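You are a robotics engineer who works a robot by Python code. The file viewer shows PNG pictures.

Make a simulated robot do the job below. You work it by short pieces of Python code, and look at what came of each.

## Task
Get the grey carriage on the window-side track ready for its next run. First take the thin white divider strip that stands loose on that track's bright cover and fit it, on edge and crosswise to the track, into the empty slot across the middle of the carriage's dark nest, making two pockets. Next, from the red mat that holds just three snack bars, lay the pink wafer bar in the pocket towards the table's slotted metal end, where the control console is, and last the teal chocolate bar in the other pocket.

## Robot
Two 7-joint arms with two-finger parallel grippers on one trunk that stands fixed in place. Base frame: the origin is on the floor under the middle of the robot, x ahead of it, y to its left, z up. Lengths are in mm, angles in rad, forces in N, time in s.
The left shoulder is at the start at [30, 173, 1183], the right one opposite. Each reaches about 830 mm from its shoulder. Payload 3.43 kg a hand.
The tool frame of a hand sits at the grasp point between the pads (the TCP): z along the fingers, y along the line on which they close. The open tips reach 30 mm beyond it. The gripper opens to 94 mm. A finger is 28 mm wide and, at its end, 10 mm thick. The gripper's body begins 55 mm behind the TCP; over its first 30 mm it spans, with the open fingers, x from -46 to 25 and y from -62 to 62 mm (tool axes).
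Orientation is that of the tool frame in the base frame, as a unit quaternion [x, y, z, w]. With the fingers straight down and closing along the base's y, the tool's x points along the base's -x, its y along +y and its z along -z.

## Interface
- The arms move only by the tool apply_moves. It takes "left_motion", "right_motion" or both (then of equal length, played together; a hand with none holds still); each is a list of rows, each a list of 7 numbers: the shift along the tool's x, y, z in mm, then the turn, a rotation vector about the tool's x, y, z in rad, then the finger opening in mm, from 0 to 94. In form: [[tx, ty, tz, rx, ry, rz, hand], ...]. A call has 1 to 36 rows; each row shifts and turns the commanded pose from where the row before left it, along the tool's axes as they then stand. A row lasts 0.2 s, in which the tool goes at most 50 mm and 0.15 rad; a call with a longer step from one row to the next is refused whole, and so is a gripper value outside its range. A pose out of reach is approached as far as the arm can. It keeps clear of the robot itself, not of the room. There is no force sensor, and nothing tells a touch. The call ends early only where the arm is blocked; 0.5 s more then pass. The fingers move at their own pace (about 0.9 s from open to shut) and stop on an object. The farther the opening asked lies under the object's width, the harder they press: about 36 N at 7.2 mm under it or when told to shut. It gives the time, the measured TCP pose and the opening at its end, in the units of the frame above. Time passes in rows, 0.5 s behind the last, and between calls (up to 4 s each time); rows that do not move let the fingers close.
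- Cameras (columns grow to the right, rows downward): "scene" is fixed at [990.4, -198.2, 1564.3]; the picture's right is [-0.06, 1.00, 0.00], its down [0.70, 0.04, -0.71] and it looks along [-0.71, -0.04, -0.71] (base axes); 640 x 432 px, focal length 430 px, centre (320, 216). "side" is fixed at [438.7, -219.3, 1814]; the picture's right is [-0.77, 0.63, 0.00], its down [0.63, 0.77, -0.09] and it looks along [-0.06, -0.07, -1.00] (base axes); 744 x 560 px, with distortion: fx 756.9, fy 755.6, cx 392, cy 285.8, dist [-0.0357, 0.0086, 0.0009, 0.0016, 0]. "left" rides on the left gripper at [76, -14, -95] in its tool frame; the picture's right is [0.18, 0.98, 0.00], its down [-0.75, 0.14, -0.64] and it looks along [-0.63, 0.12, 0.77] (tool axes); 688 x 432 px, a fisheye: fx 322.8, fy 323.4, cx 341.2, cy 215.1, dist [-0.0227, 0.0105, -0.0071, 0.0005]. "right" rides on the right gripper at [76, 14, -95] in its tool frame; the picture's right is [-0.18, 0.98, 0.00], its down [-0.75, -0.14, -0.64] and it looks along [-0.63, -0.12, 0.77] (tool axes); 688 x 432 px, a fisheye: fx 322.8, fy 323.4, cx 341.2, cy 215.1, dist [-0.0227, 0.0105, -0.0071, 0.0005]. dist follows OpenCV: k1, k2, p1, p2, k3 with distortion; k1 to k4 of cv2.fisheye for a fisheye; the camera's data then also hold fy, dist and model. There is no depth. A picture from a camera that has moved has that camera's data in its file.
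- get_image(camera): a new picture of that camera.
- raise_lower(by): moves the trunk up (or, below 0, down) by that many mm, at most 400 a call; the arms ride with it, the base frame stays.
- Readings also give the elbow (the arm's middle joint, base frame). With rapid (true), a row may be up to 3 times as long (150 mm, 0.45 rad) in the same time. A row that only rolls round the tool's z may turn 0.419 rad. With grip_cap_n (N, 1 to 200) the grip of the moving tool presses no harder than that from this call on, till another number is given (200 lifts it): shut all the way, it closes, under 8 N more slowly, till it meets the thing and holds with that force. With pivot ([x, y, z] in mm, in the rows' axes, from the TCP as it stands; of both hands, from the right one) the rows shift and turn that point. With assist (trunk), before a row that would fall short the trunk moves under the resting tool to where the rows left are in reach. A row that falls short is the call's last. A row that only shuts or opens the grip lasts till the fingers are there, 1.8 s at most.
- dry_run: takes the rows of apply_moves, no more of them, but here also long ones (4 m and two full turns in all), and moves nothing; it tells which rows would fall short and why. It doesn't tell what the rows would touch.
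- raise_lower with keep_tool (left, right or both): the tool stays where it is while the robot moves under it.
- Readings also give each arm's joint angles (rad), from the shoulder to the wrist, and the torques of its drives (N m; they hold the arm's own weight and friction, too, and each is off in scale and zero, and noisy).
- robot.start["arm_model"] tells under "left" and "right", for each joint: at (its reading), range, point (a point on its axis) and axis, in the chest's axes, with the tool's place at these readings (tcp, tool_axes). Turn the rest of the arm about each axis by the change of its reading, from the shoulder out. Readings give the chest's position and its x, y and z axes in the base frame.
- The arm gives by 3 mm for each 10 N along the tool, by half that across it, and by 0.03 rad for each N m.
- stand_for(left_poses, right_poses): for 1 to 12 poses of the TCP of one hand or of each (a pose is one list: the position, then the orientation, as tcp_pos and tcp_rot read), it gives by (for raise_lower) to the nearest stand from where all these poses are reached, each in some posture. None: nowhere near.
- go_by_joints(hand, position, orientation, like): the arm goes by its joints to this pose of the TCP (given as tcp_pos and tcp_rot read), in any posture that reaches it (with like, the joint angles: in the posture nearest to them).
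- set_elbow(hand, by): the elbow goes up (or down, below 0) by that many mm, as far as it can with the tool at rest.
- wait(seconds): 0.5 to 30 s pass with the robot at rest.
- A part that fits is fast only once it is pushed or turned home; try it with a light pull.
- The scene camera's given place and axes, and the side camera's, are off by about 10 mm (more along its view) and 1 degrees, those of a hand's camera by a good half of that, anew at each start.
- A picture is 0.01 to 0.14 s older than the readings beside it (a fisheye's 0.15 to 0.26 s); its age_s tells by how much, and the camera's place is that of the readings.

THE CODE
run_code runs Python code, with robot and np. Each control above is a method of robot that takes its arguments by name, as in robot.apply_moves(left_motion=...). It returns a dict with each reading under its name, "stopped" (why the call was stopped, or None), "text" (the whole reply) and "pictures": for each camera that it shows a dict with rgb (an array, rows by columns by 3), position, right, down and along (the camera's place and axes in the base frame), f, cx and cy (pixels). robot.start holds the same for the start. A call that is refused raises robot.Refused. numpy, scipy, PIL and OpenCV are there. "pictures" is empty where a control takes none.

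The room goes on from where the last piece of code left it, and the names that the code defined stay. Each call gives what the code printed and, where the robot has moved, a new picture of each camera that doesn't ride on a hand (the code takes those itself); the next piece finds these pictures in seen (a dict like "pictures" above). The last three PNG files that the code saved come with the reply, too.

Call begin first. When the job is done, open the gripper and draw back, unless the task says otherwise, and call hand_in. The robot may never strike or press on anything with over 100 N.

Request:
begin()

```text
The code runs in /workdir/runs/start0.
time_s: 0.0
left_tcp_pos: [295.3, -36.3, 1195.4]
left_tcp_rot: [0.0, 1.0, 0.0, 0.0]
left_opening: 94.0
left_joint angles: [-0.771, 0.3, 0.03, 1.972, -0.276, 1.14, 0.951]
left_joint torques: [-1.69, -7.4, 1.43, -4.45, 0.15, -0.08, 0.03]
left_elbow: [119.4, 189.7, 1493.3]
right_tcp_pos: [300.6, -385.0, 1148.4]
right_tcp_rot: [0.0, 1.0, 0.0, -0.001]
right_opening: 94.1
right_joint angles: [0.405, -0.047, -0.072, 2.047, -0.372, 1.007, -0.298]
right_joint torques: [-2.47, -6.57, 1.79, -3.8, -0.07, 0.05, 0.08]
right_elbow: [48.0, -294.4, 1483.4]
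trunk travel left (down, up): [-300.0, 110.0]
chest position: [-0.1, 0.8, 1183.5]
chest axes: [[1.0, 0.0, 0.0], [0.0, 1.0, 0.0], [0.0, 0.0, 1.0]]
at 0 s; pictures: scene, side
```

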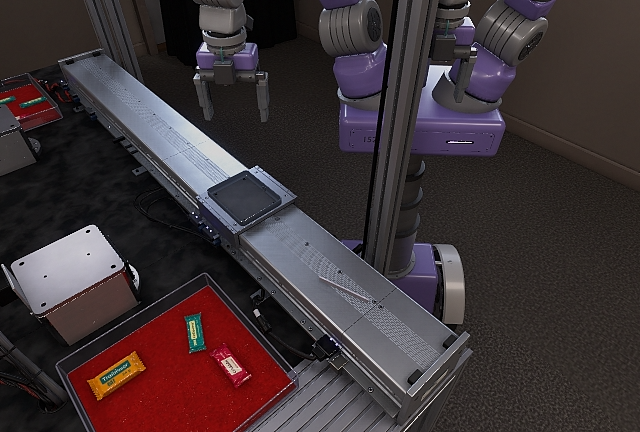

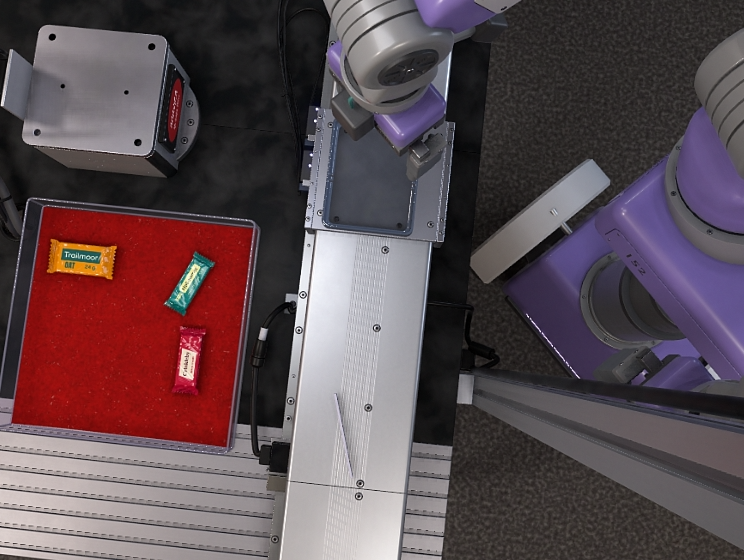

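```python
import cv2, json
from PIL import Image
print(robot.start.keys())
print(robot.start['text'])
print(robot.start['arm_model'])
def save(name,img,crop=None,s=1):
    if crop is not None:
        x0,y0,x1,y1=crop; img=img[y0:y1,x0:x1]
    if s!=1: img=cv2.resize(img,None,fx=s,fy=s,interpolation=cv2.INTER_CUBIC)
    Image.fromarray(img).save(name)
P=robot.start['pictures']
for k,v in P.items(): print(k,{a:b for a,b in v.items() if a!='rgb'})
l=robot.get_image(camera='left'); r=robot.get_image(camera='right')
print(l['text'])
L=l['pictures']['left'];R=r['pictures']['right']
print({a:b for a,b in L.items() if a!='rgb'})
save('l.png',L['rgb'],s=1.5);save('r.png',R['rgb'],s=1.5)
save('sc.png',P['scene']['rgb'],s=2)
```

```text
dict_keys(['stopped', 'text', 'time_s', 'left_tcp_pos', 'left_tcp_rot', 'left_opening', 'left_joint angles', 'left_joint torques', 'left_elbow', 'right_tcp_pos', 'right_tcp_rot', 'right_opening', 'right_joint angles', 'right_joint torques', 'right_elbow', 'trunk travel left (down, up)', 'chest position', 'chest axes', 'pictures', 'arm_model'])
time_s: 0.0
left_tcp_pos: [295.3, -36.3, 1195.4]
left_tcp_rot: [0.0, 1.0, 0.0, 0.0]
left_opening: 94.0
left_joint angles: [-0.771, 0.3, 0.03, 1.972, -0.276, 1.14, 0.951]
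left_joint torques: [-1.69, -7.4, 1.43, -4.45, 0.15, -0.08, 0.03]
left_elbow: [119.4, 189.7, 1493.3]
right_tcp_pos: [300.6, -385.0, 1148.4]
right_tcp_rot: [0.0, 1.0, 0.0, -0.001]
right_opening: 94.1
right_joint angles: [0.405, -0.047, -0.072, 2.047, -0.372, 1.007, -0.298]
right_joint torques: [-2.47, -6.57, 1.79, -3.8, -0.07, 0.05, 0.08]
right_elbow: [48.0, -294.4, 1483.4]
trunk travel left (down, up): [-300.0, 110.0]
chest position: [-0.1, 0.8, 1183.5]
chest axes: [[1.0, 0.0, 0.0], [0.0, 1.0, 0.0], [0.0, 0.0, 1.0]]
{'left': {'at': [-0.77196, 0.30072, 0.03019, 1.97275, -0.27611, 1.13935, 0.9519], 'range': [[-2.25147, 2.25147], [-1.46608, 2.05949], [-2.56563, 2.56563], [0.03491, 2.56563], [-2.86234, 2.86234], [-2.00713, 2.00713], [-3.00197, 3.00197]], 'point': [[30.0, 119.2, -148.5], [30.0, 173.4, 0.0], [50.5, 186.4, 93.6], [122.0, 189.9, 310.6], [188.3, 113.5, 301.9], [295.0, -36.3, 217.3], [295.0, -36.3, 147.3]], 'axis': [[0.0, 0.3429, 0.9394], [0.6975, 0.6732, -0.2457], [-0.2122, -0.1335, -0.9681], [0.7178, 0.6509, -0.2471], [-0.5272, 0.74, 0.4178], [0.8146, 0.58, 0.0006], [-0.0007, 0.0, 1.0]], 'slides': [False, False, False, False, False, False, False], 'tcp': [295.1, -36.3, 12.3], 'tool_axes': [[-1.0, 0.0001, -0.0007], [0.0001, 1.0, 0.0], [0.0007, 0.0, -1.0]]}, 'right': {'at': [0.40544, -0.04677, -0.07191, 2.04692, -0.37228, 1.00758, -0.2981], 'range': [[-2.25147, 2.25147], [-1.46608, 2.05949], [-2.56563, 2.56563], [0.03491, 2.56563], [-2.86234, 2.86234], [-2.00713, 2.00713], [-3.00197, 3.00197]], 'point': [[30.0, -119.2, -148.5], [30.0, -173.4, 0.0], [25.8, -204.9, 91.4], [47.6, -294.1, 300.5], [137.7, -335.3, 277.7], [301.2, -385.6, 169.6], [301.3, -385.6, 99.6]], 'axis': [[0.0, 0.3429, -0.9394], [0.3944, 0.8632, 0.3151], [-0.043, -0.3252, 0.9447], [0.4593, 0.8333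, 0.3078], [0.8083, -0.2484, -0.5338], [0.2938, 0.9559, 0.0001], [0.0001, 0.0001, -1.0]], 'slides': [False, False, False, False, False, False, False], 'tcp': [301.3, -385.6, -35.4], 'tool_axes': [[-1.0, 0.0, -0.0001], [0.0, 1.0, 0.0001], [0.0001, 0.0001, -1.0]]}}
scene {'position': array([ 990.4, -198.2, 1564.3]), 'right': array([-0.0636,  0.998 ,  0.    ]), 'down': array([ 0.705 ,  0.045 , -0.7078]), 'along': array([-0.7064, -0.045 , -0.7064]), 'f': 430.0, 'cx': 320.0, 'cy': 216.0, 'age_s': 0.052}
right {'position': array([ 225.4, -369.7, 1241.3]), 'right': array([0.1843, 0.9829, 0.0011]), 'down': array([ 0.7531, -0.1419,  0.6424]), 'along': array([ 0.6315, -0.1175, -0.7664]), 'f': 322.8, 'cx': 341.2, 'cy': 215.1, 'fy': 323.4, 'dist': array([-0.0227,  0.0105, -0.0071,  0.0005]), 'model': 'fisheye', 'age_s': 0.235}
left {'position': array([ 218.6,  -50.7, 1292. ]), 'right': array([-1.846e-01,  9.828e-01,  2.000e-04]), 'down': array([0.7524, 0.1412, 0.6434]), 'along': array([ 0.6322,  0.119 , -0.7656]), 'f': 322.8, 'cx': 341.2, 'cy': 215.1, 'fy': 323.4, 'dist': array([-0.0227,  0.0105, -0.0071,  0.0005]), 'model': 'fisheye', 'age_s': 0.206}
side {'position': array([ 438.7, -219.3, 1814. ]), 'right': array([-0.7736,  0.6336,  0.    ]), 'down': array([ 0.6312,  0.7706, -0.0883]), 'along': array([-0.0559, -0.0683, -0.9961]), 'f': 756.9, 'cx': 392.0, 'cy': 285.8, 'fy': 755.6, 'dist': array([-0.0357,  0.0086,  0.0009,  0.0016,  0.    ]), 'model': 'radial', 'age_s': 0.055}
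taken
{'position': array([ 218.6,  -50.7, 1292. ]), 'right': array([-1.846e-01,  9.828e-01,  2.000e-04]), 'down': array([0.7524, 0.1412, 0.6434]), 'along': array([ 0.6322,  0.119 , -0.7656]), 'f': 322.8, 'cx': 341.2, 'cy': 215.1, 'fy': 323.4, 'dist': array([-0.0227,  0.0105, -0.0071,  0.0005]), 'model': 'fisheye', 'age_s': 0.206}
at 0 s; pictures: l.png, r.png, sc.png
```

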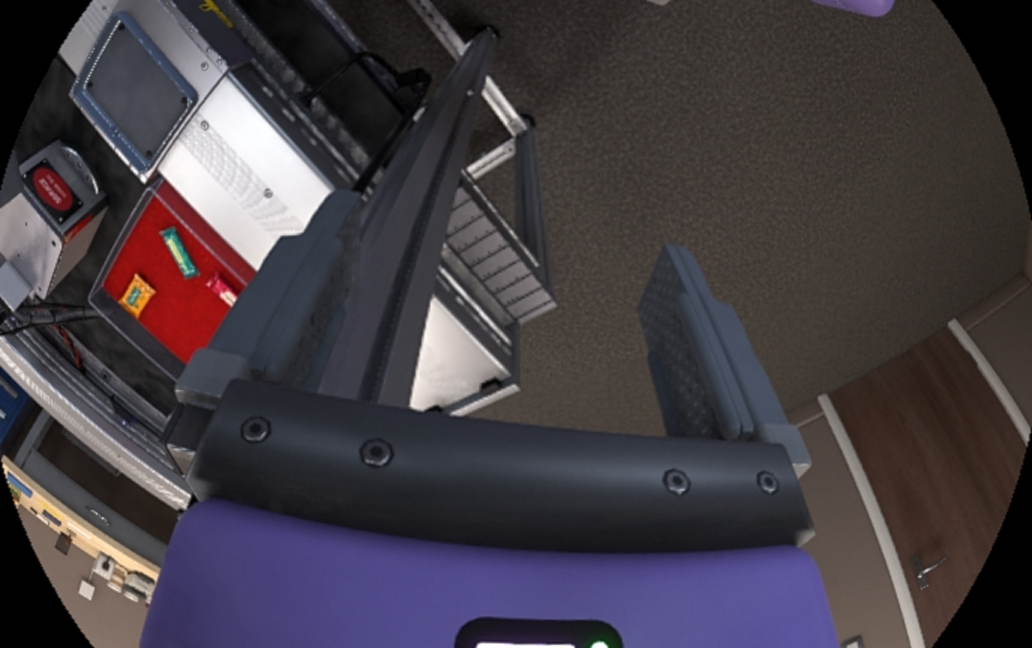

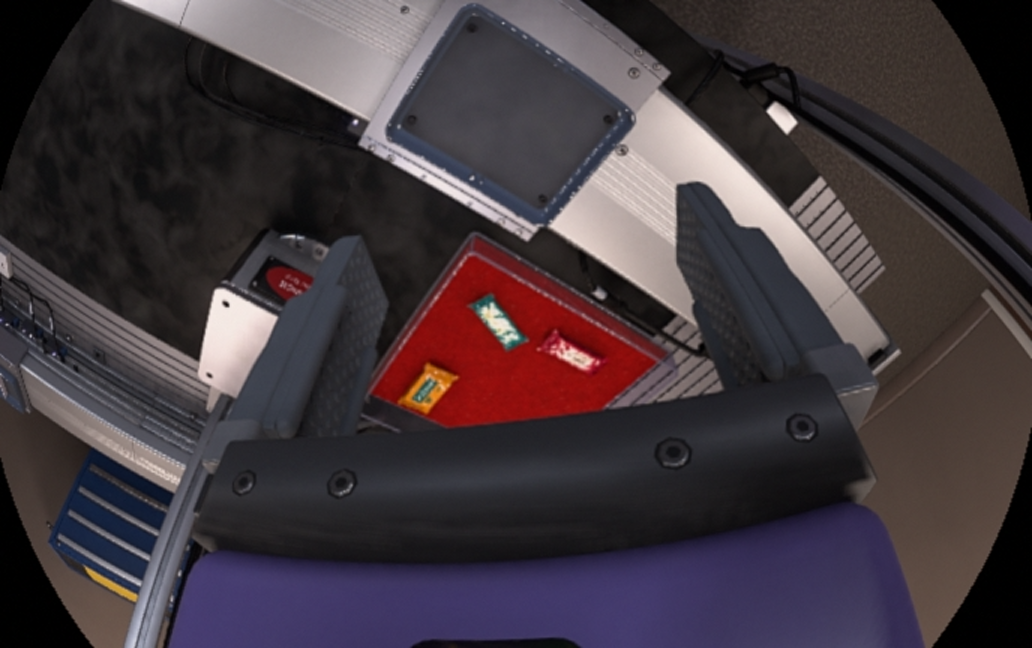

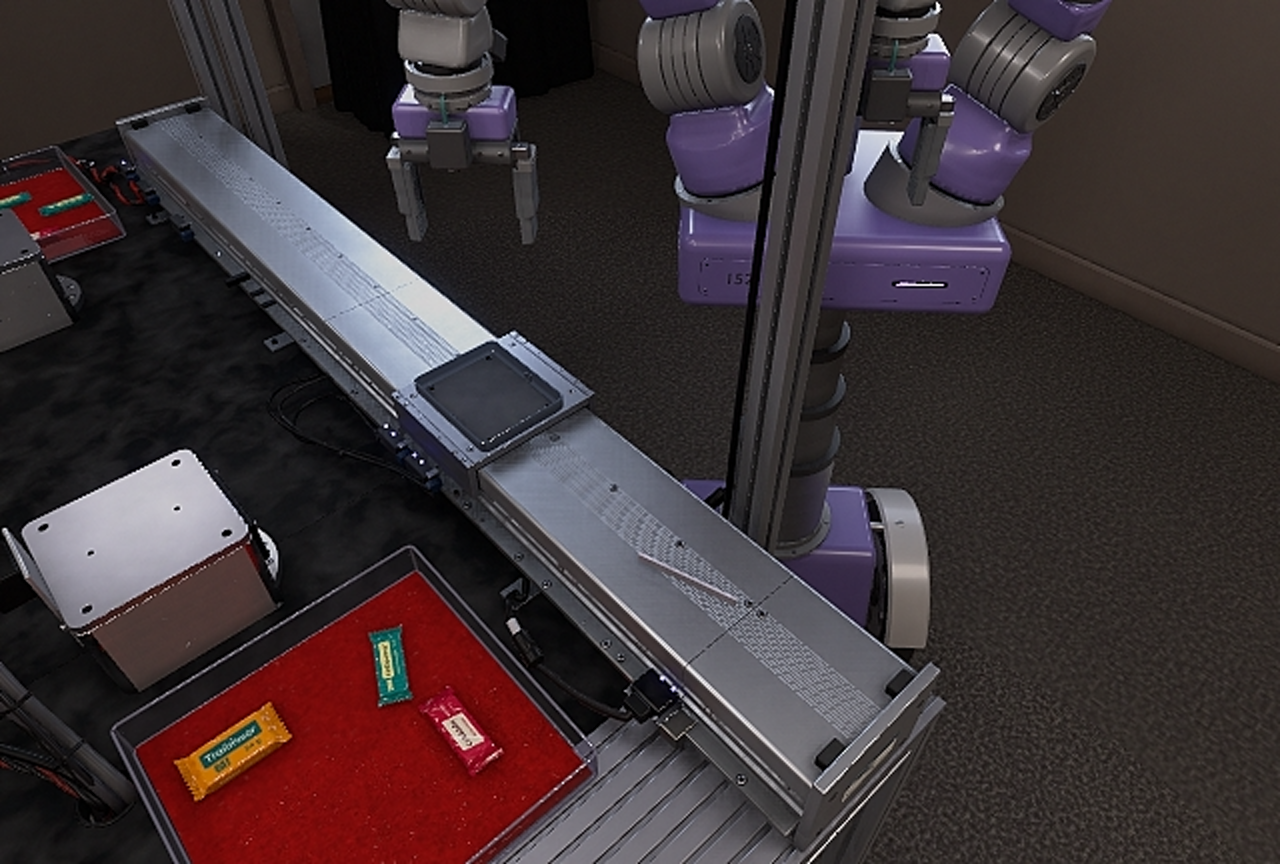

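```python
from scipy.spatial.transform import Rotation as Ro
from scipy.optimize import least_squares
np.set_printoptions(precision=2,suppress=True,linewidth=150)
def KD(c):
    K=np.array([[c['f'],0,c['cx']],[0,c.get('fy',c['f']),c['cy']],[0,0,1.]])
    return K,np.array(c.get('dist',[0,0,0,0,0]),float),c.get('model','radial')
def CR(c):
    M=np.array([c['right'],c['down'],c['along']],float).T
    u,_,vt=np.linalg.svd(M); return u@vt
def ray(c,uv):
    K,D,m=KD(c); p=np.array(uv,float).reshape(-1,1,2)
    q=cv2.fisheye.undistortPoints(p,K,D) if m=='fisheye' else cv2.undistortPoints(p,K,D)
    q=q.reshape(-1,2); d=np.c_[q,np.ones(len(q))]@CR(c).T
    d/=np.linalg.norm(d,axis=1)[:,None]
    return d[0] if np.ndim(uv)==1 else d
def proj(c,X):
    K,D,m=KD(c); Y=(np.array(X,float).reshape(-1,3)-c['position'])@CR(c)
    if m=='fisheye':
        r=np.hypot(Y[:,0],Y[:,1]); th=np.arctan2(r,Y[:,2])
        td=th*(1+D[0]*th**2+D[1]*th**4+D[2]*th**6+D[3]*th**8)
        s=td/np.maximum(r,1e-9)
        o=np.c_[K[0,0]*Y[:,0]*s+K[0,2],K[1,1]*Y[:,1]*s+K[1,2]]
    else:
        o=cv2.projectPoints(Y.reshape(-1,1,3),np.zeros(3),np.zeros(3),K,D)[0].reshape(-1,2)
    return o[0] if np.ndim(X)==1 else o
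def atz(c,uv,z):
    d=ray(c,uv); p=np.array(c['position'])
    return p+d*((z-p[2])/d[...,2])[...,None] if d.ndim>1 else p+d*(z-p[2])/d[2]
def tri(obs):
    A=np.zeros((3,3));b=np.zeros(3)
    for c,uv in obs:
        d=ray(c,uv);M=np.eye(3)-np.outer(d,d);A+=M;b+=M@c['position']
    X=np.linalg.solve(A,b)
    return X,[np.round(proj(c,X)-uv,1) for c,uv in obs]
SC=P['scene'];SD=P['side']
pts={'teal':[(SC,(195,333)),(SD,(189,283)),(R,(332,215))],
'pink':[(SC,(230.5,365)),(SD,(188,361)),(R,(381,234))],
'oat':[(SC,(116,375)),(SD,(81,259)),(R,(286,260))],
'div1':[(SC,(320,277)),(SD,(336,394))],
'div2':[(SC,(370,300)),(SD,(353,477))],
'screw1':[(SC,(277.5,219)),(SD,(385,250)),(R,(414.5,100))],
'screw2':[(SC,(306.5,244)),(SD,(376.5,328))],
'screw3':[(SC,(340,272)),(SD,(368.5,408))],
'screw4':[(SC,(374,302)),(SD,(360,483))],
'nests1':[(SC,(244,219.5)),(SD,(336,219)),(R,(362,132))],
'nests2':[(SC,(274,201.5)),(SD,(399,225)),(R,(406,79))],
}
for k,v in pts.items(): print(k,*tri(v))
save('a.png',SD['rgb'],(280,90,480,260),5)
save('b.png',SC['rgb'],(180,150,310,260),8)
save('c.png',SC['rgb'],(300,250,400,320),10)
```

```text
teal [ 581.82 -459.58  815.49] [array([3.2, 2.4]), array([ 5.3, -2.2]), array([-4.1,  4.5])]
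pink [ 643.33 -378.73  816.93] [array([2.5, 3. ]), array([ 7. , -3.6]), array([-3. ,  4.7])]
oat [ 675.39 -574.88  819.6 ] [array([4.1, 2.8]), array([ 4.8, -0.7]), array([-4.5,  3.8])]
div1 [ 518.69 -225.87  936.8 ] [array([1.3, 0. ]), array([-1.4, -1.5])]
div2 [ 562.75 -138.55  937.27] [array([0.2, 0. ]), array([-0.2, -0.3])]
screw1 [ 359.21 -320.38  915.37] [array([3.8, 1.2]), array([ 4.9, -4.8]), array([-5.8,  7.6])]
screw2 [ 434.68 -256.62  929.36] [array([1.8, 0. ]), array([-2.1, -2.2])]
screw3 [ 500.23 -189.83  930.61] [array([1.4, 0. ]), array([-1.5, -1.7])]
screw4 [ 561.74 -129.32  930.56] [array([ 1.2, -0. ]), array([-1.2, -1.5])]
nests1 [ 381.91 -383.93  930.59] [array([4.8, 2. ]), array([ 5. , -4.7]), array([-7.2,  8.5])]
nests2 [ 328.48 -330.52  936.49] [array([3.8, 1.3]), array([ 5.6, -5.4]), array([-6.3,  9.2])]
at 0 s; pictures: a.png, b.png, c.png
```

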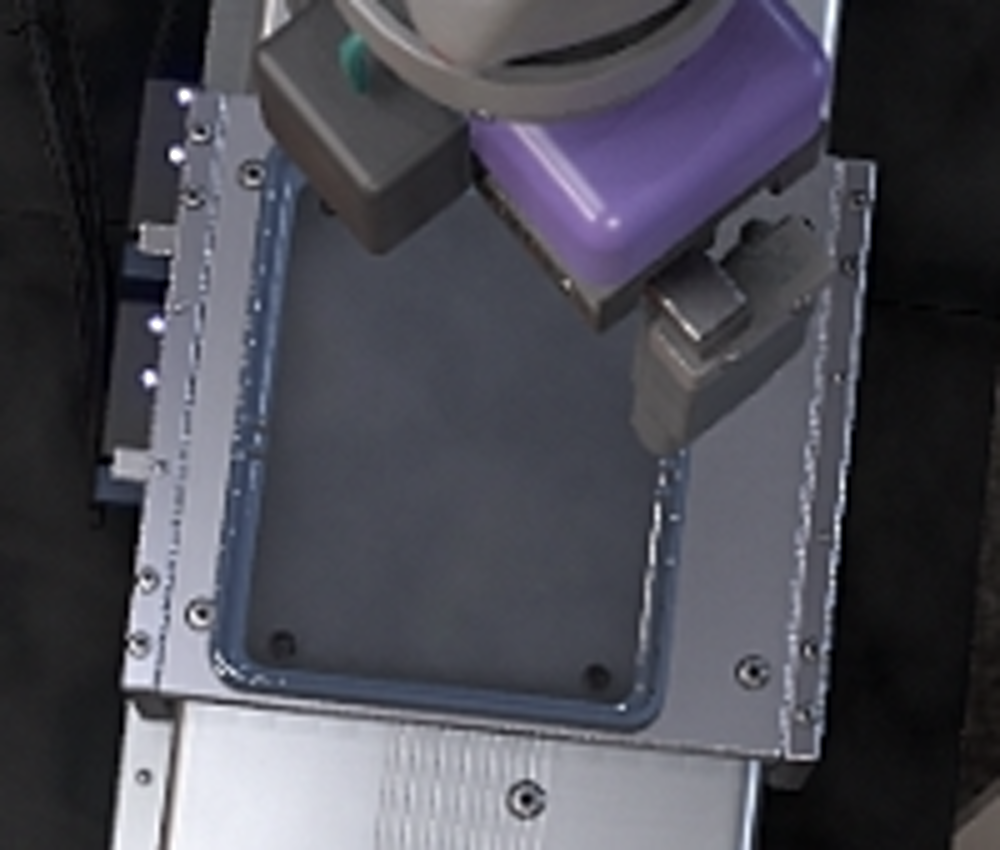

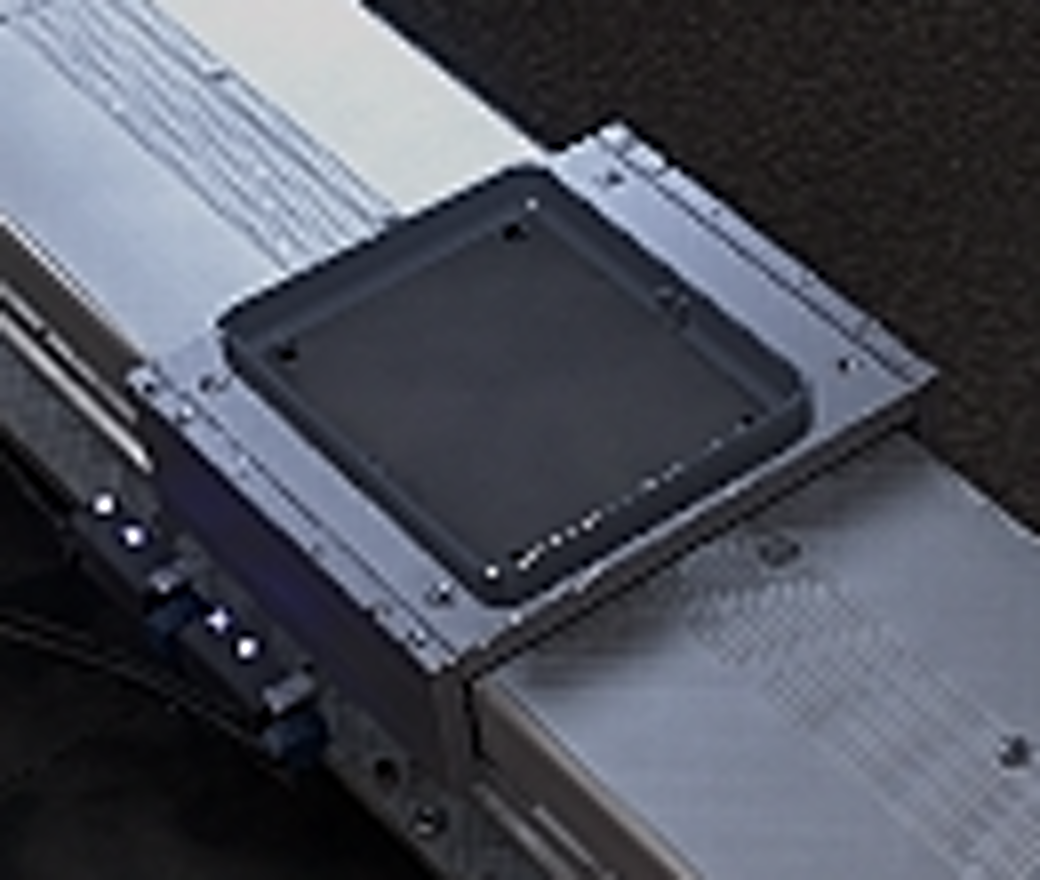

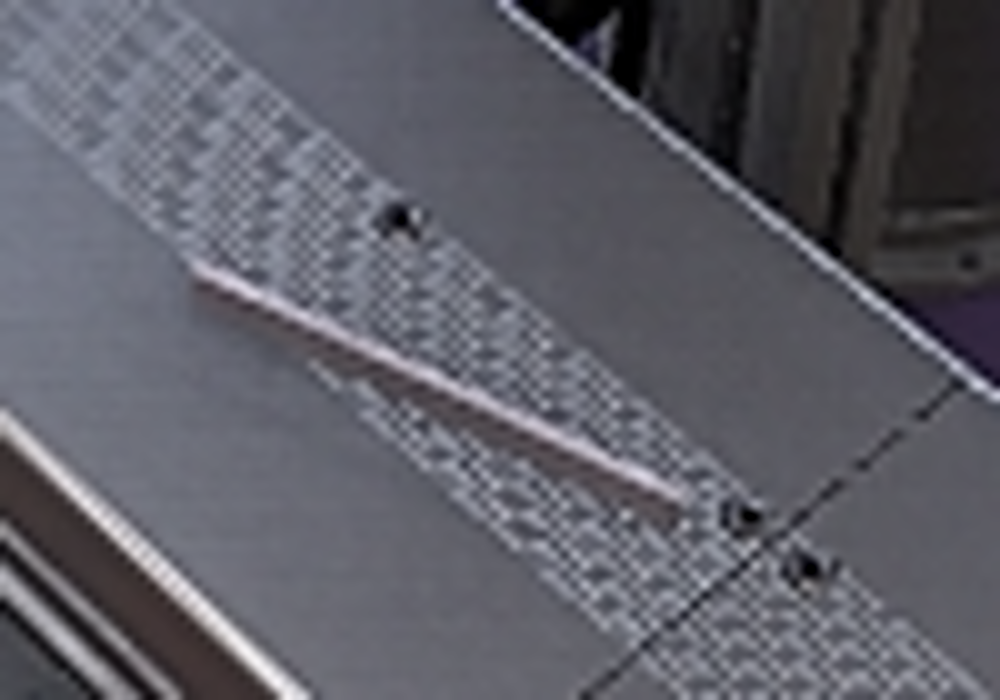

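```python
save('a.png',SD['rgb'],(420,280,744,560),3)
save('b.png',SC['rgb'],(320,0,480,320),4)
for uv in [(472,372),(744,388),(600,380),(472,404),(744,548),(600,472),(744,490),(744,412),(744,440)]:
    print('SD',uv,[atz(SD,uv,z)[:2] for z in (830,1000,1200,1400,1500)])
for uv in [(364,255),(393,0),(385,275),(437,0)]:
    print('SC',uv,ray(SC,uv),[atz(SC,uv,z)[:2] for z in (830,1000,1200,1400)])
```

```text
SD (472, 372) [array([ 374.47, -134.62]), array([ 385.57, -149.25]), array([ 398.62, -166.46]), array([ 411.68, -183.67]), array([ 418.2 , -192.28])]
SD (744, 388) [array([114.74, 105.45]), array([170.71,  49.34]), array([236.55, -16.66]), array([302.4 , -82.67]), array([ 335.32, -115.67])]
SD (600, 380) [array([253.01, -21.64]), array([285.09, -55.79]), array([322.83, -95.97]), array([ 360.58, -136.14]), array([ 379.45, -156.23])]
SD (472, 404) [array([ 400.78, -103.09]), array([ 407.33, -123.16]), array([ 415.04, -146.78]), array([ 422.74, -170.41]), array([ 426.6 , -182.22])]
SD (744, 548) [array([249.24, 258.18]), array([281.97, 175.69]), array([320.48,  78.64]), array([358.99, -18.41]), array([378.24, -66.93])]
SD (600, 472) [array([329.38,  67.54]), array([348.27,  17.99]), array([370.49, -40.32]), array([392.71, -98.62]), array([ 403.82, -127.77])]
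SD (744, 490) [array([201.02, 203.24]), array([242.08, 130.24]), array([290.39,  44.36]), array([338.7 , -41.53]), array([362.85, -84.47])]
SD (744, 412) [array([135.23, 128.6 ]), array([187.65,  68.5 ]), array([249.34,  -2.21]), array([311.02, -72.93]), array([ 341.86, -108.28])]
SD (744, 440) [array([158.98, 155.5 ]), array([207.3 ,  90.75]), array([264.16,  14.57]), array([321.01, -61.61]), array([349.44, -99.7 ])]
SC (364, 255) [-0.64  0.06 -0.76] [array([ 372.03, -139.89]), array([ 515.19, -153.39]), array([ 683.61, -169.27]), array([ 852.04, -185.15])]
SC (393, 0) [-0.95  0.09 -0.31] [array([-1251.72,    14.92]), array([-732.64,  -34.42]), array([-121.96,  -92.47]), array([ 488.72, -150.51])]
SC (385, 275) [-0.61  0.11 -0.79] [array([424.49, -95.83]), array([ 555.5 , -119.53]), array([ 709.64, -147.41]), array([ 863.78, -175.29])]
SC (437, 0) [-0.94  0.18 -0.3 ] [array([-1265.37,   228.65]), array([-743.13,  129.83]), array([-128.73,   13.57]), array([ 485.67, -102.69])]
at 0 s; pictures: a.png, b.png
```

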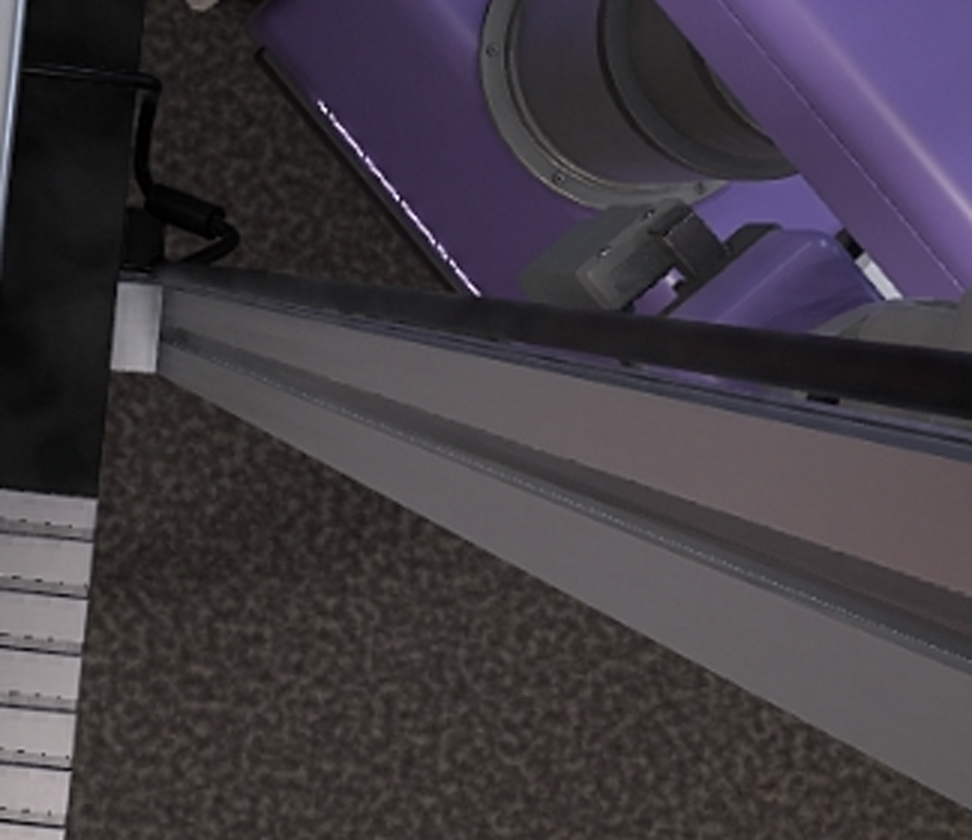

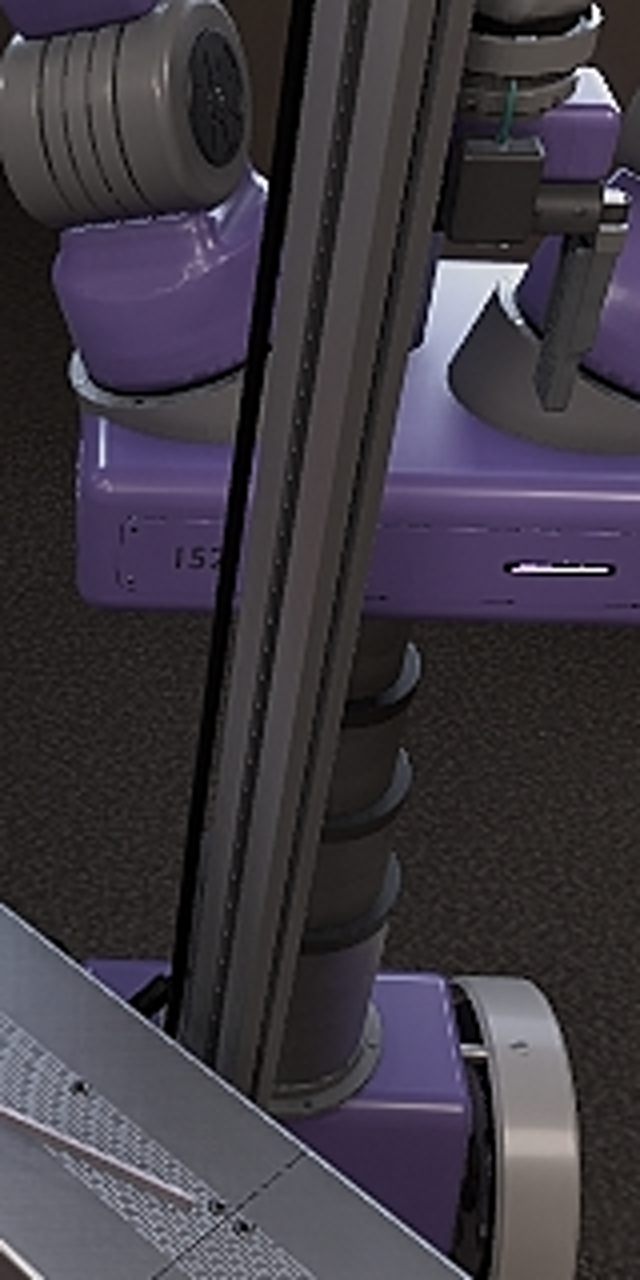

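```python
import pickle
R0=np.diag([-1.,1,-1])
def Rz(d): return Ro.from_euler('z',d,degrees=True).as_matrix()
def RY(yaw,tilt=0): return Rz(yaw)@R0@Ro.from_euler('y',tilt,degrees=True).as_matrix()
st={'p':np.array([300.9,-385.0,1148.3]),'R':R0.copy(),'g':94.,'last':robot.start}
def mkrows(p0,Ra,p1,Rb,g,step=30,astep=0.12):
    rv=Ro.from_matrix(Ra.T@Rb).as_rotvec()
    n=max(1,int(np.ceil(np.linalg.norm(p1-p0)/step)),int(np.ceil(np.linalg.norm(rv)/astep)))
    rows=[];Rc=Ra.copy()
    for i in range(n):
        rows.append([*(Rc.T@((p1-p0)/n)),*(rv/n),g]); Rc=Rc@Ro.from_rotvec(rv/n).as_matrix()
    return [[float(x) for x in r] for r in rows]
AM=robot.start['arm_model']['right']
def fk(q,chest):
    pts=[np.array(p,float) for p in AM['point']]+[np.array(AM['tcp'],float)]
    ax=[np.array(a,float)/np.linalg.norm(a) for a in AM['axis']]
    T=np.array(AM['tool_axes']).T
    for i in range(7):
        Rm=Ro.from_rotvec(ax[i]*(q[i]-AM['at'][i])).as_matrix()
        for j in range(i+1,8): pts[j]=pts[i]+Rm@(pts[j]-pts[i])
        for j in range(i+1,7): ax[j]=Rm@ax[j]
        T=Rm@T
    return np.array(pts)+np.array(chest),T
POST=np.array([372,-108.])
def postdist(r):
    pts,_=fk(r['right_joint angles'],r['chest position'])
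    out=[]
    for a,b in [(1,3),(3,5),(5,7)]:
        s=np.linspace(0,1,30)[:,None]; out.append(np.linalg.norm((pts[a]*(1-s)+pts[b]*s)[:,:2]-POST,axis=1).min())
    return np.round(out)
def report(r):
    p=np.array(r['right_tcp_pos']);Rm=Ro.from_quat(r['right_tcp_rot']).as_matrix()
    print('t',r['time_s'],'tcp',p,'err',p-st['p'],'rerr(deg)',np.degrees(Ro.from_matrix(Rm@st['R'].T).as_rotvec()),'open',r['right_opening'],'stop',r['stopped'])
    print('   q',r['right_joint angles'],'elbow',r['right_elbow'],'chest',r['chest position'][2],'post',postdist(r),'tq',r['right_joint torques'])
def goto(p=None,Rb=None,g=None,step=30,astep=0.12,hold=0,quiet=False,**kw):
    p=st['p'] if p is None else np.array(p,float); Rb=st['R'] if Rb is None else Rb; g=st['g'] if g is None else g
    rows=mkrows(st['p'],st['R'],p,Rb,g,step,astep)+[[0,0,0,0,0,0,g]]*hold
    for i in range(0,len(rows),36):
        r=robot.apply_moves(right_motion=rows[i:i+36],**kw)
        if r['stopped']: break
    st.update(p=p.copy(),R=Rb.copy(),g=g,last=r)
    if not quiet or r['stopped']: report(r)
    if r['stopped']:
        print(r['text'])
        st.update(p=np.array(r['right_tcp_pos']),R=Ro.from_quat(r['right_tcp_rot']).as_matrix())
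        raise RuntimeError('stopped')
    return r
def dry(p,Rb):
    r=robot.dry_run(right_motion=mkrows(st['p'],st['R'],np.array(p,float),Rb,st['g'],50,0.15)); print(r['text'])
V={}
def snap(name,w=0.5,s=1.5,show=True):
    r=robot.wait(seconds=w) if w else st['last']
    c=robot.get_image(camera='right')['pictures']['right']
    c=dict(c); c['tcp']=np.array(r['right_tcp_pos']); c['quat']=np.array(r['right_tcp_rot']); c['cmd_p']=st['p'].copy(); c['cmd_R']=st['R'].copy(); c['open']=r['right_opening'];c['q']=r['right_joint angles'];c['chest']=r['chest position']
    V[name]=c
    if show: save(name+'.png',c['rgb'],s=s)
    Rm=Ro.from_quat(c['quat']).as_matrix()
    print(name,'cam in tool',Rm.T@(c['position']-c['tcp']),'tcp',c['tcp'])
    return c
V['r0']=dict(R,tcp=np.array(robot.start['right_tcp_pos']),quat=np.array(robot.start['right_tcp_rot']),cmd_p=st['p'].copy(),cmd_R=R0.copy())
goto([320,-390,1060],RY(0)); snap('n1')
goto([320,-390,1060],RY(-45)); snap('n2')
goto([320,-390,1060],RY(45)); snap('n3')
```

```text
t 1.4 tcp [ 319.5 -390.8 1058.8] err [-0.5 -0.8 -1.2] rerr(deg) [0.   0.11 0.  ] open 94.1 stop None
   q [0.44, 0.164, -0.115, 2.096, -0.419, 0.74, -0.26] elbow [105.4, -319.9, 1461.8] chest 1183.5 post [332. 283. 286.] tq [-3.27, -8.64, 1.65, -2.7, -0.1, -0.04, 0.12]
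n1 cam in tool [ 74.99  14.8  -95.75] tcp [ 319.5 -390.8 1058.6]
t 3.6 tcp [ 319.4 -390.9 1058.7] err [-0.6 -0.9 -1.3] rerr(deg) [ 0.11 -0.04 -0.18] open 94.1 stop None
   q [0.353, 0.166, -0.211, 2.096, -0.396, 0.733, 0.506] elbow [110.1, -314.7, 1463.8] chest 1183.5 post [330. 283. 287.] tq [-3.29, -7.59, 1.39, -3.06, -0.03, -0.01, 0.09]
n2 cam in tool [ 75.67  16.23 -95.73] tcp [ 319.5 -390.9 1058.7]
t 7.2 tcp [ 319.7 -390.9 1058.6] err [-0.3 -0.9 -1.4] rerr(deg) [0.   0.   0.03] open 94.1 stop None
   q [0.504, 0.162, -0.045, 2.096, -0.435, 0.744, -1.033] elbow [105.0, -323.1, 1461.2] chest 1183.5 post [334. 284. 287.] tq [-2.75, -8.23, 1.97, -3.22, -0.15, 0.02, 0.07]
n3 cam in tool [ 74.98  13.97 -94.95] tcp [ 319.8 -390.9 1058.6]
at 8 s; pictures: scene, side, n1.png, n2.png, n3.png
```

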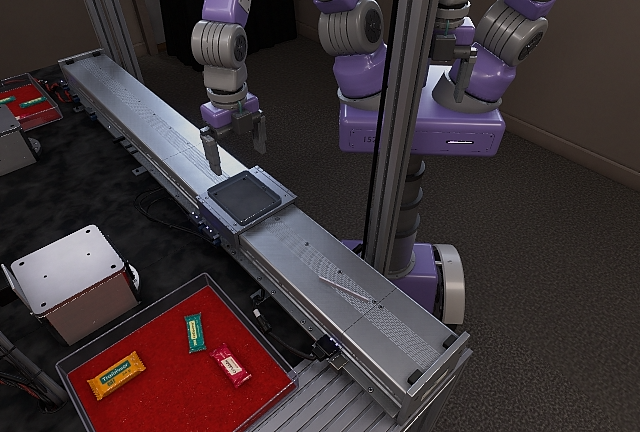

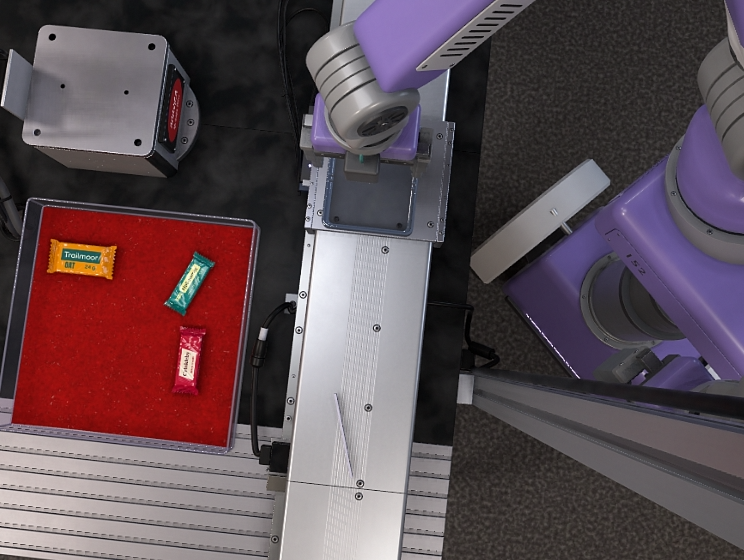

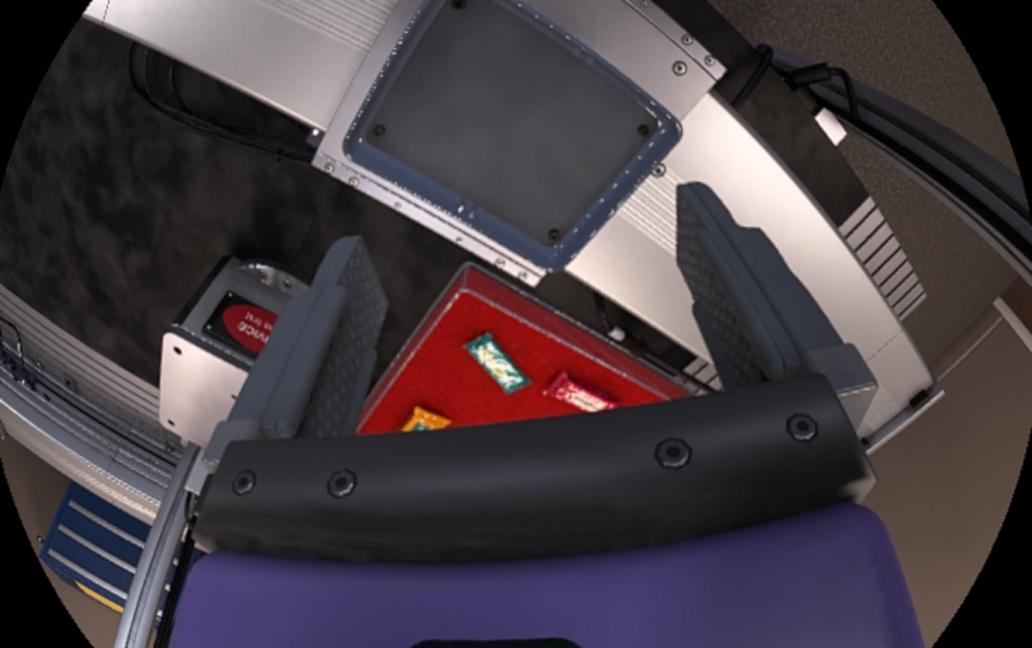

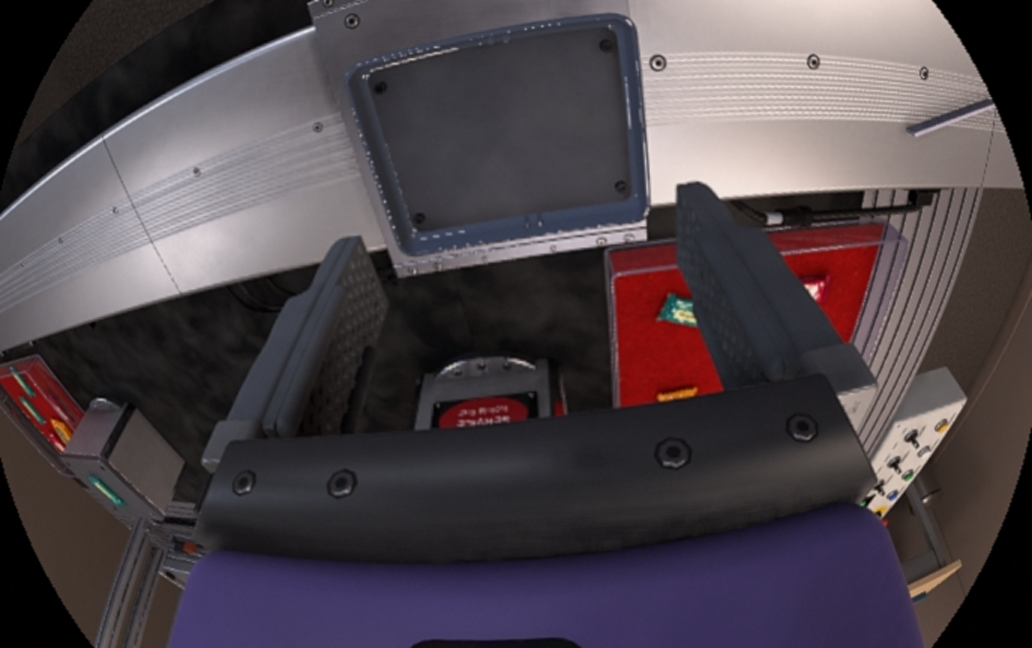

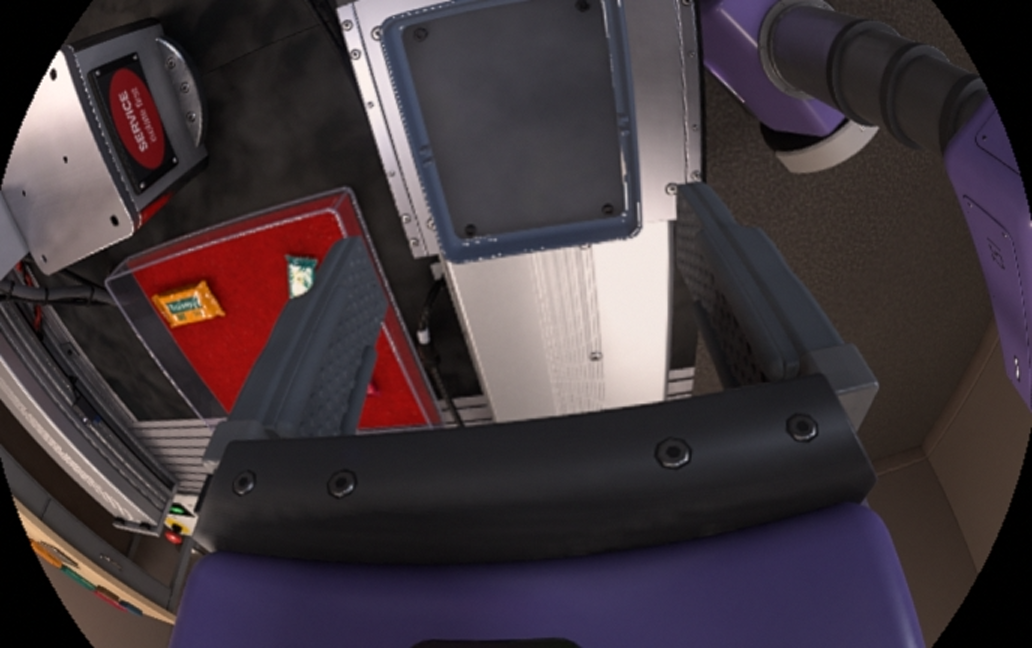

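```python
# nest screws: A = console side/table side, B = console side/robot side, C = far/robot side, D = far/table side
O={'A':{'r0':(542,198),'n1':(554,234),'n2':(621,186),'n3':(470,230)},
'B':{'r0':(609,119),'n1':(644,130),'n2':(606,45),'n3':(608,209)},
'C':{'r0':(472,27),'n1':(459,3),'n2':(380,87),'n3':(583,5)},
'D':{'r0':(412,120),'n1':(379,130),'n2':(419,218),'n3':(421,34)},
's1':{'r0':(622,150),'n1':(659,170),'n2':(658,63)},
's2':{'n2':(813,62),'n3':(596,356)},
'pB':{'r0':(634,73),'n1':(680,68),'n3':(672,189)},
}
for k,v in O.items():
    print(k,*tri([(V[n],(np.array(uv)+.5)/1.5-.5) for n,uv in v.items()]))
save('a.png',V['n2']['rgb'],(220,0,450,190),5)
```

```text
A [ 383.29 -377.46  911.57] [array([-1.2,  1.3]), array([ 0.1, -0.3]), array([-1.6, -3. ]), array([-0.5,  1.9])]
B [ 327.99 -321.29  911.15] [array([-1.5,  0.4]), array([0.1, 0. ]), array([-1.4, -3.4]), array([-1.3,  2.1])]
C [ 247.15 -401.68  912.87] [array([-2. ,  0.5]), array([0.4, 0.2]), array([-1.9, -2.9]), array([-1.3,  2.7])]
D [ 302.06 -456.58  914.26] [array([-2.1,  0.4]), array([0.6, 0.3]), array([-1.8, -2.6]), array([-0.7,  3.2])]
s1 [ 358.82 -311.22  898.37] [array([-0.7,  1.2]), array([-0.1,  1. ]), array([-1.1, -2.7])]
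s2 [ 427.62 -243.51  898.81] [array([-1.7, -2. ]), array([-1.2,  1.6])]
pB [ 295.56 -298.04  907.72] [array([-0.5, -0.9]), array([ 0.1, -0.6]), array([-0.8,  1.5])]
at 8 s; pictures: a.png
```

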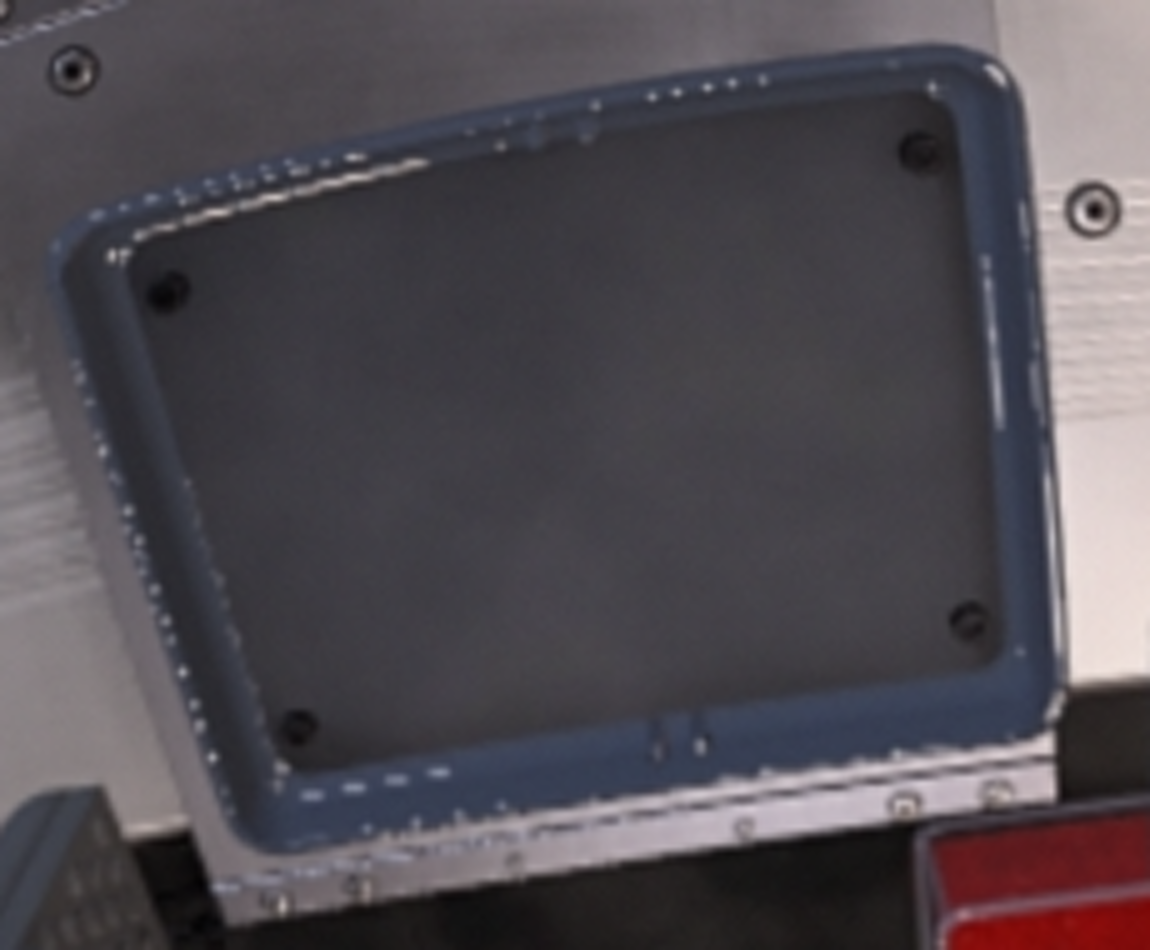

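```python
goto([315,-389,1000],RY(45)); snap('n4')
goto([315,-389,1000],RY(-45)); snap('n5')
goto([345,-419,1000],RY(-45)); snap('n6')
```

```text
t 8.7 tcp [ 316.2 -389.9 1000.6] err [ 1.2 -0.9  0.6] rerr(deg) [-0.04  0.11  0.03] open 94.1 stop None
   q [0.524, 0.293, -0.089, 2.145, -0.506, 0.559, -0.979] elbow [140.0, -339.4, 1440.2] chest 1183.5 post [321. 286. 287.] tq [-3.11, -9.37, 1.54, -2.09, -0.08, 0.05, 0.1]
n4 cam in tool [ 76.04  14.18 -94.45] tcp [ 316.4 -390.1 1000.4]
t 12.3 tcp [ 316.1 -389.8  999.4] err [ 1.1 -0.8 -0.6] rerr(deg) [ 0.04  0.11 -0.03] open 94.1 stop None
   q [0.22, 0.318, -0.435, 2.147, -0.307, 0.517, 0.417] elbow [153.9, -318.2, 1444.5] chest 1183.5 post [300. 278. 286.] tq [-3.78, -7.82, 0.78, -2.44, -0.08, -0.01, 0.09]
n5 cam in tool [ 76.38  16.33 -94.91] tcp [ 316.1 -389.7  999.4]
t 13.7 tcp [ 345.  -418.2  999.3] err [ 0.   0.8 -0.7] rerr(deg) [ 0.11 -0.04  0.23] open 94.1 stop None
   q [0.295, 0.394, -0.389, 1.977, -0.236, 0.597, 0.323] elbow [175.6, -324.5, 1431.2] chest 1183.5 post [293. 285. 312.] tq [-3.95, -9.21, 0.75, -2.63, -0.13, -0.11, 0.09]
n6 cam in tool [ 74.54  14.9  -94.72] tcp [ 345.3 -418.4  999. ]
at 14 s; pictures: scene, side, n4.png, n5.png, n6.png
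```

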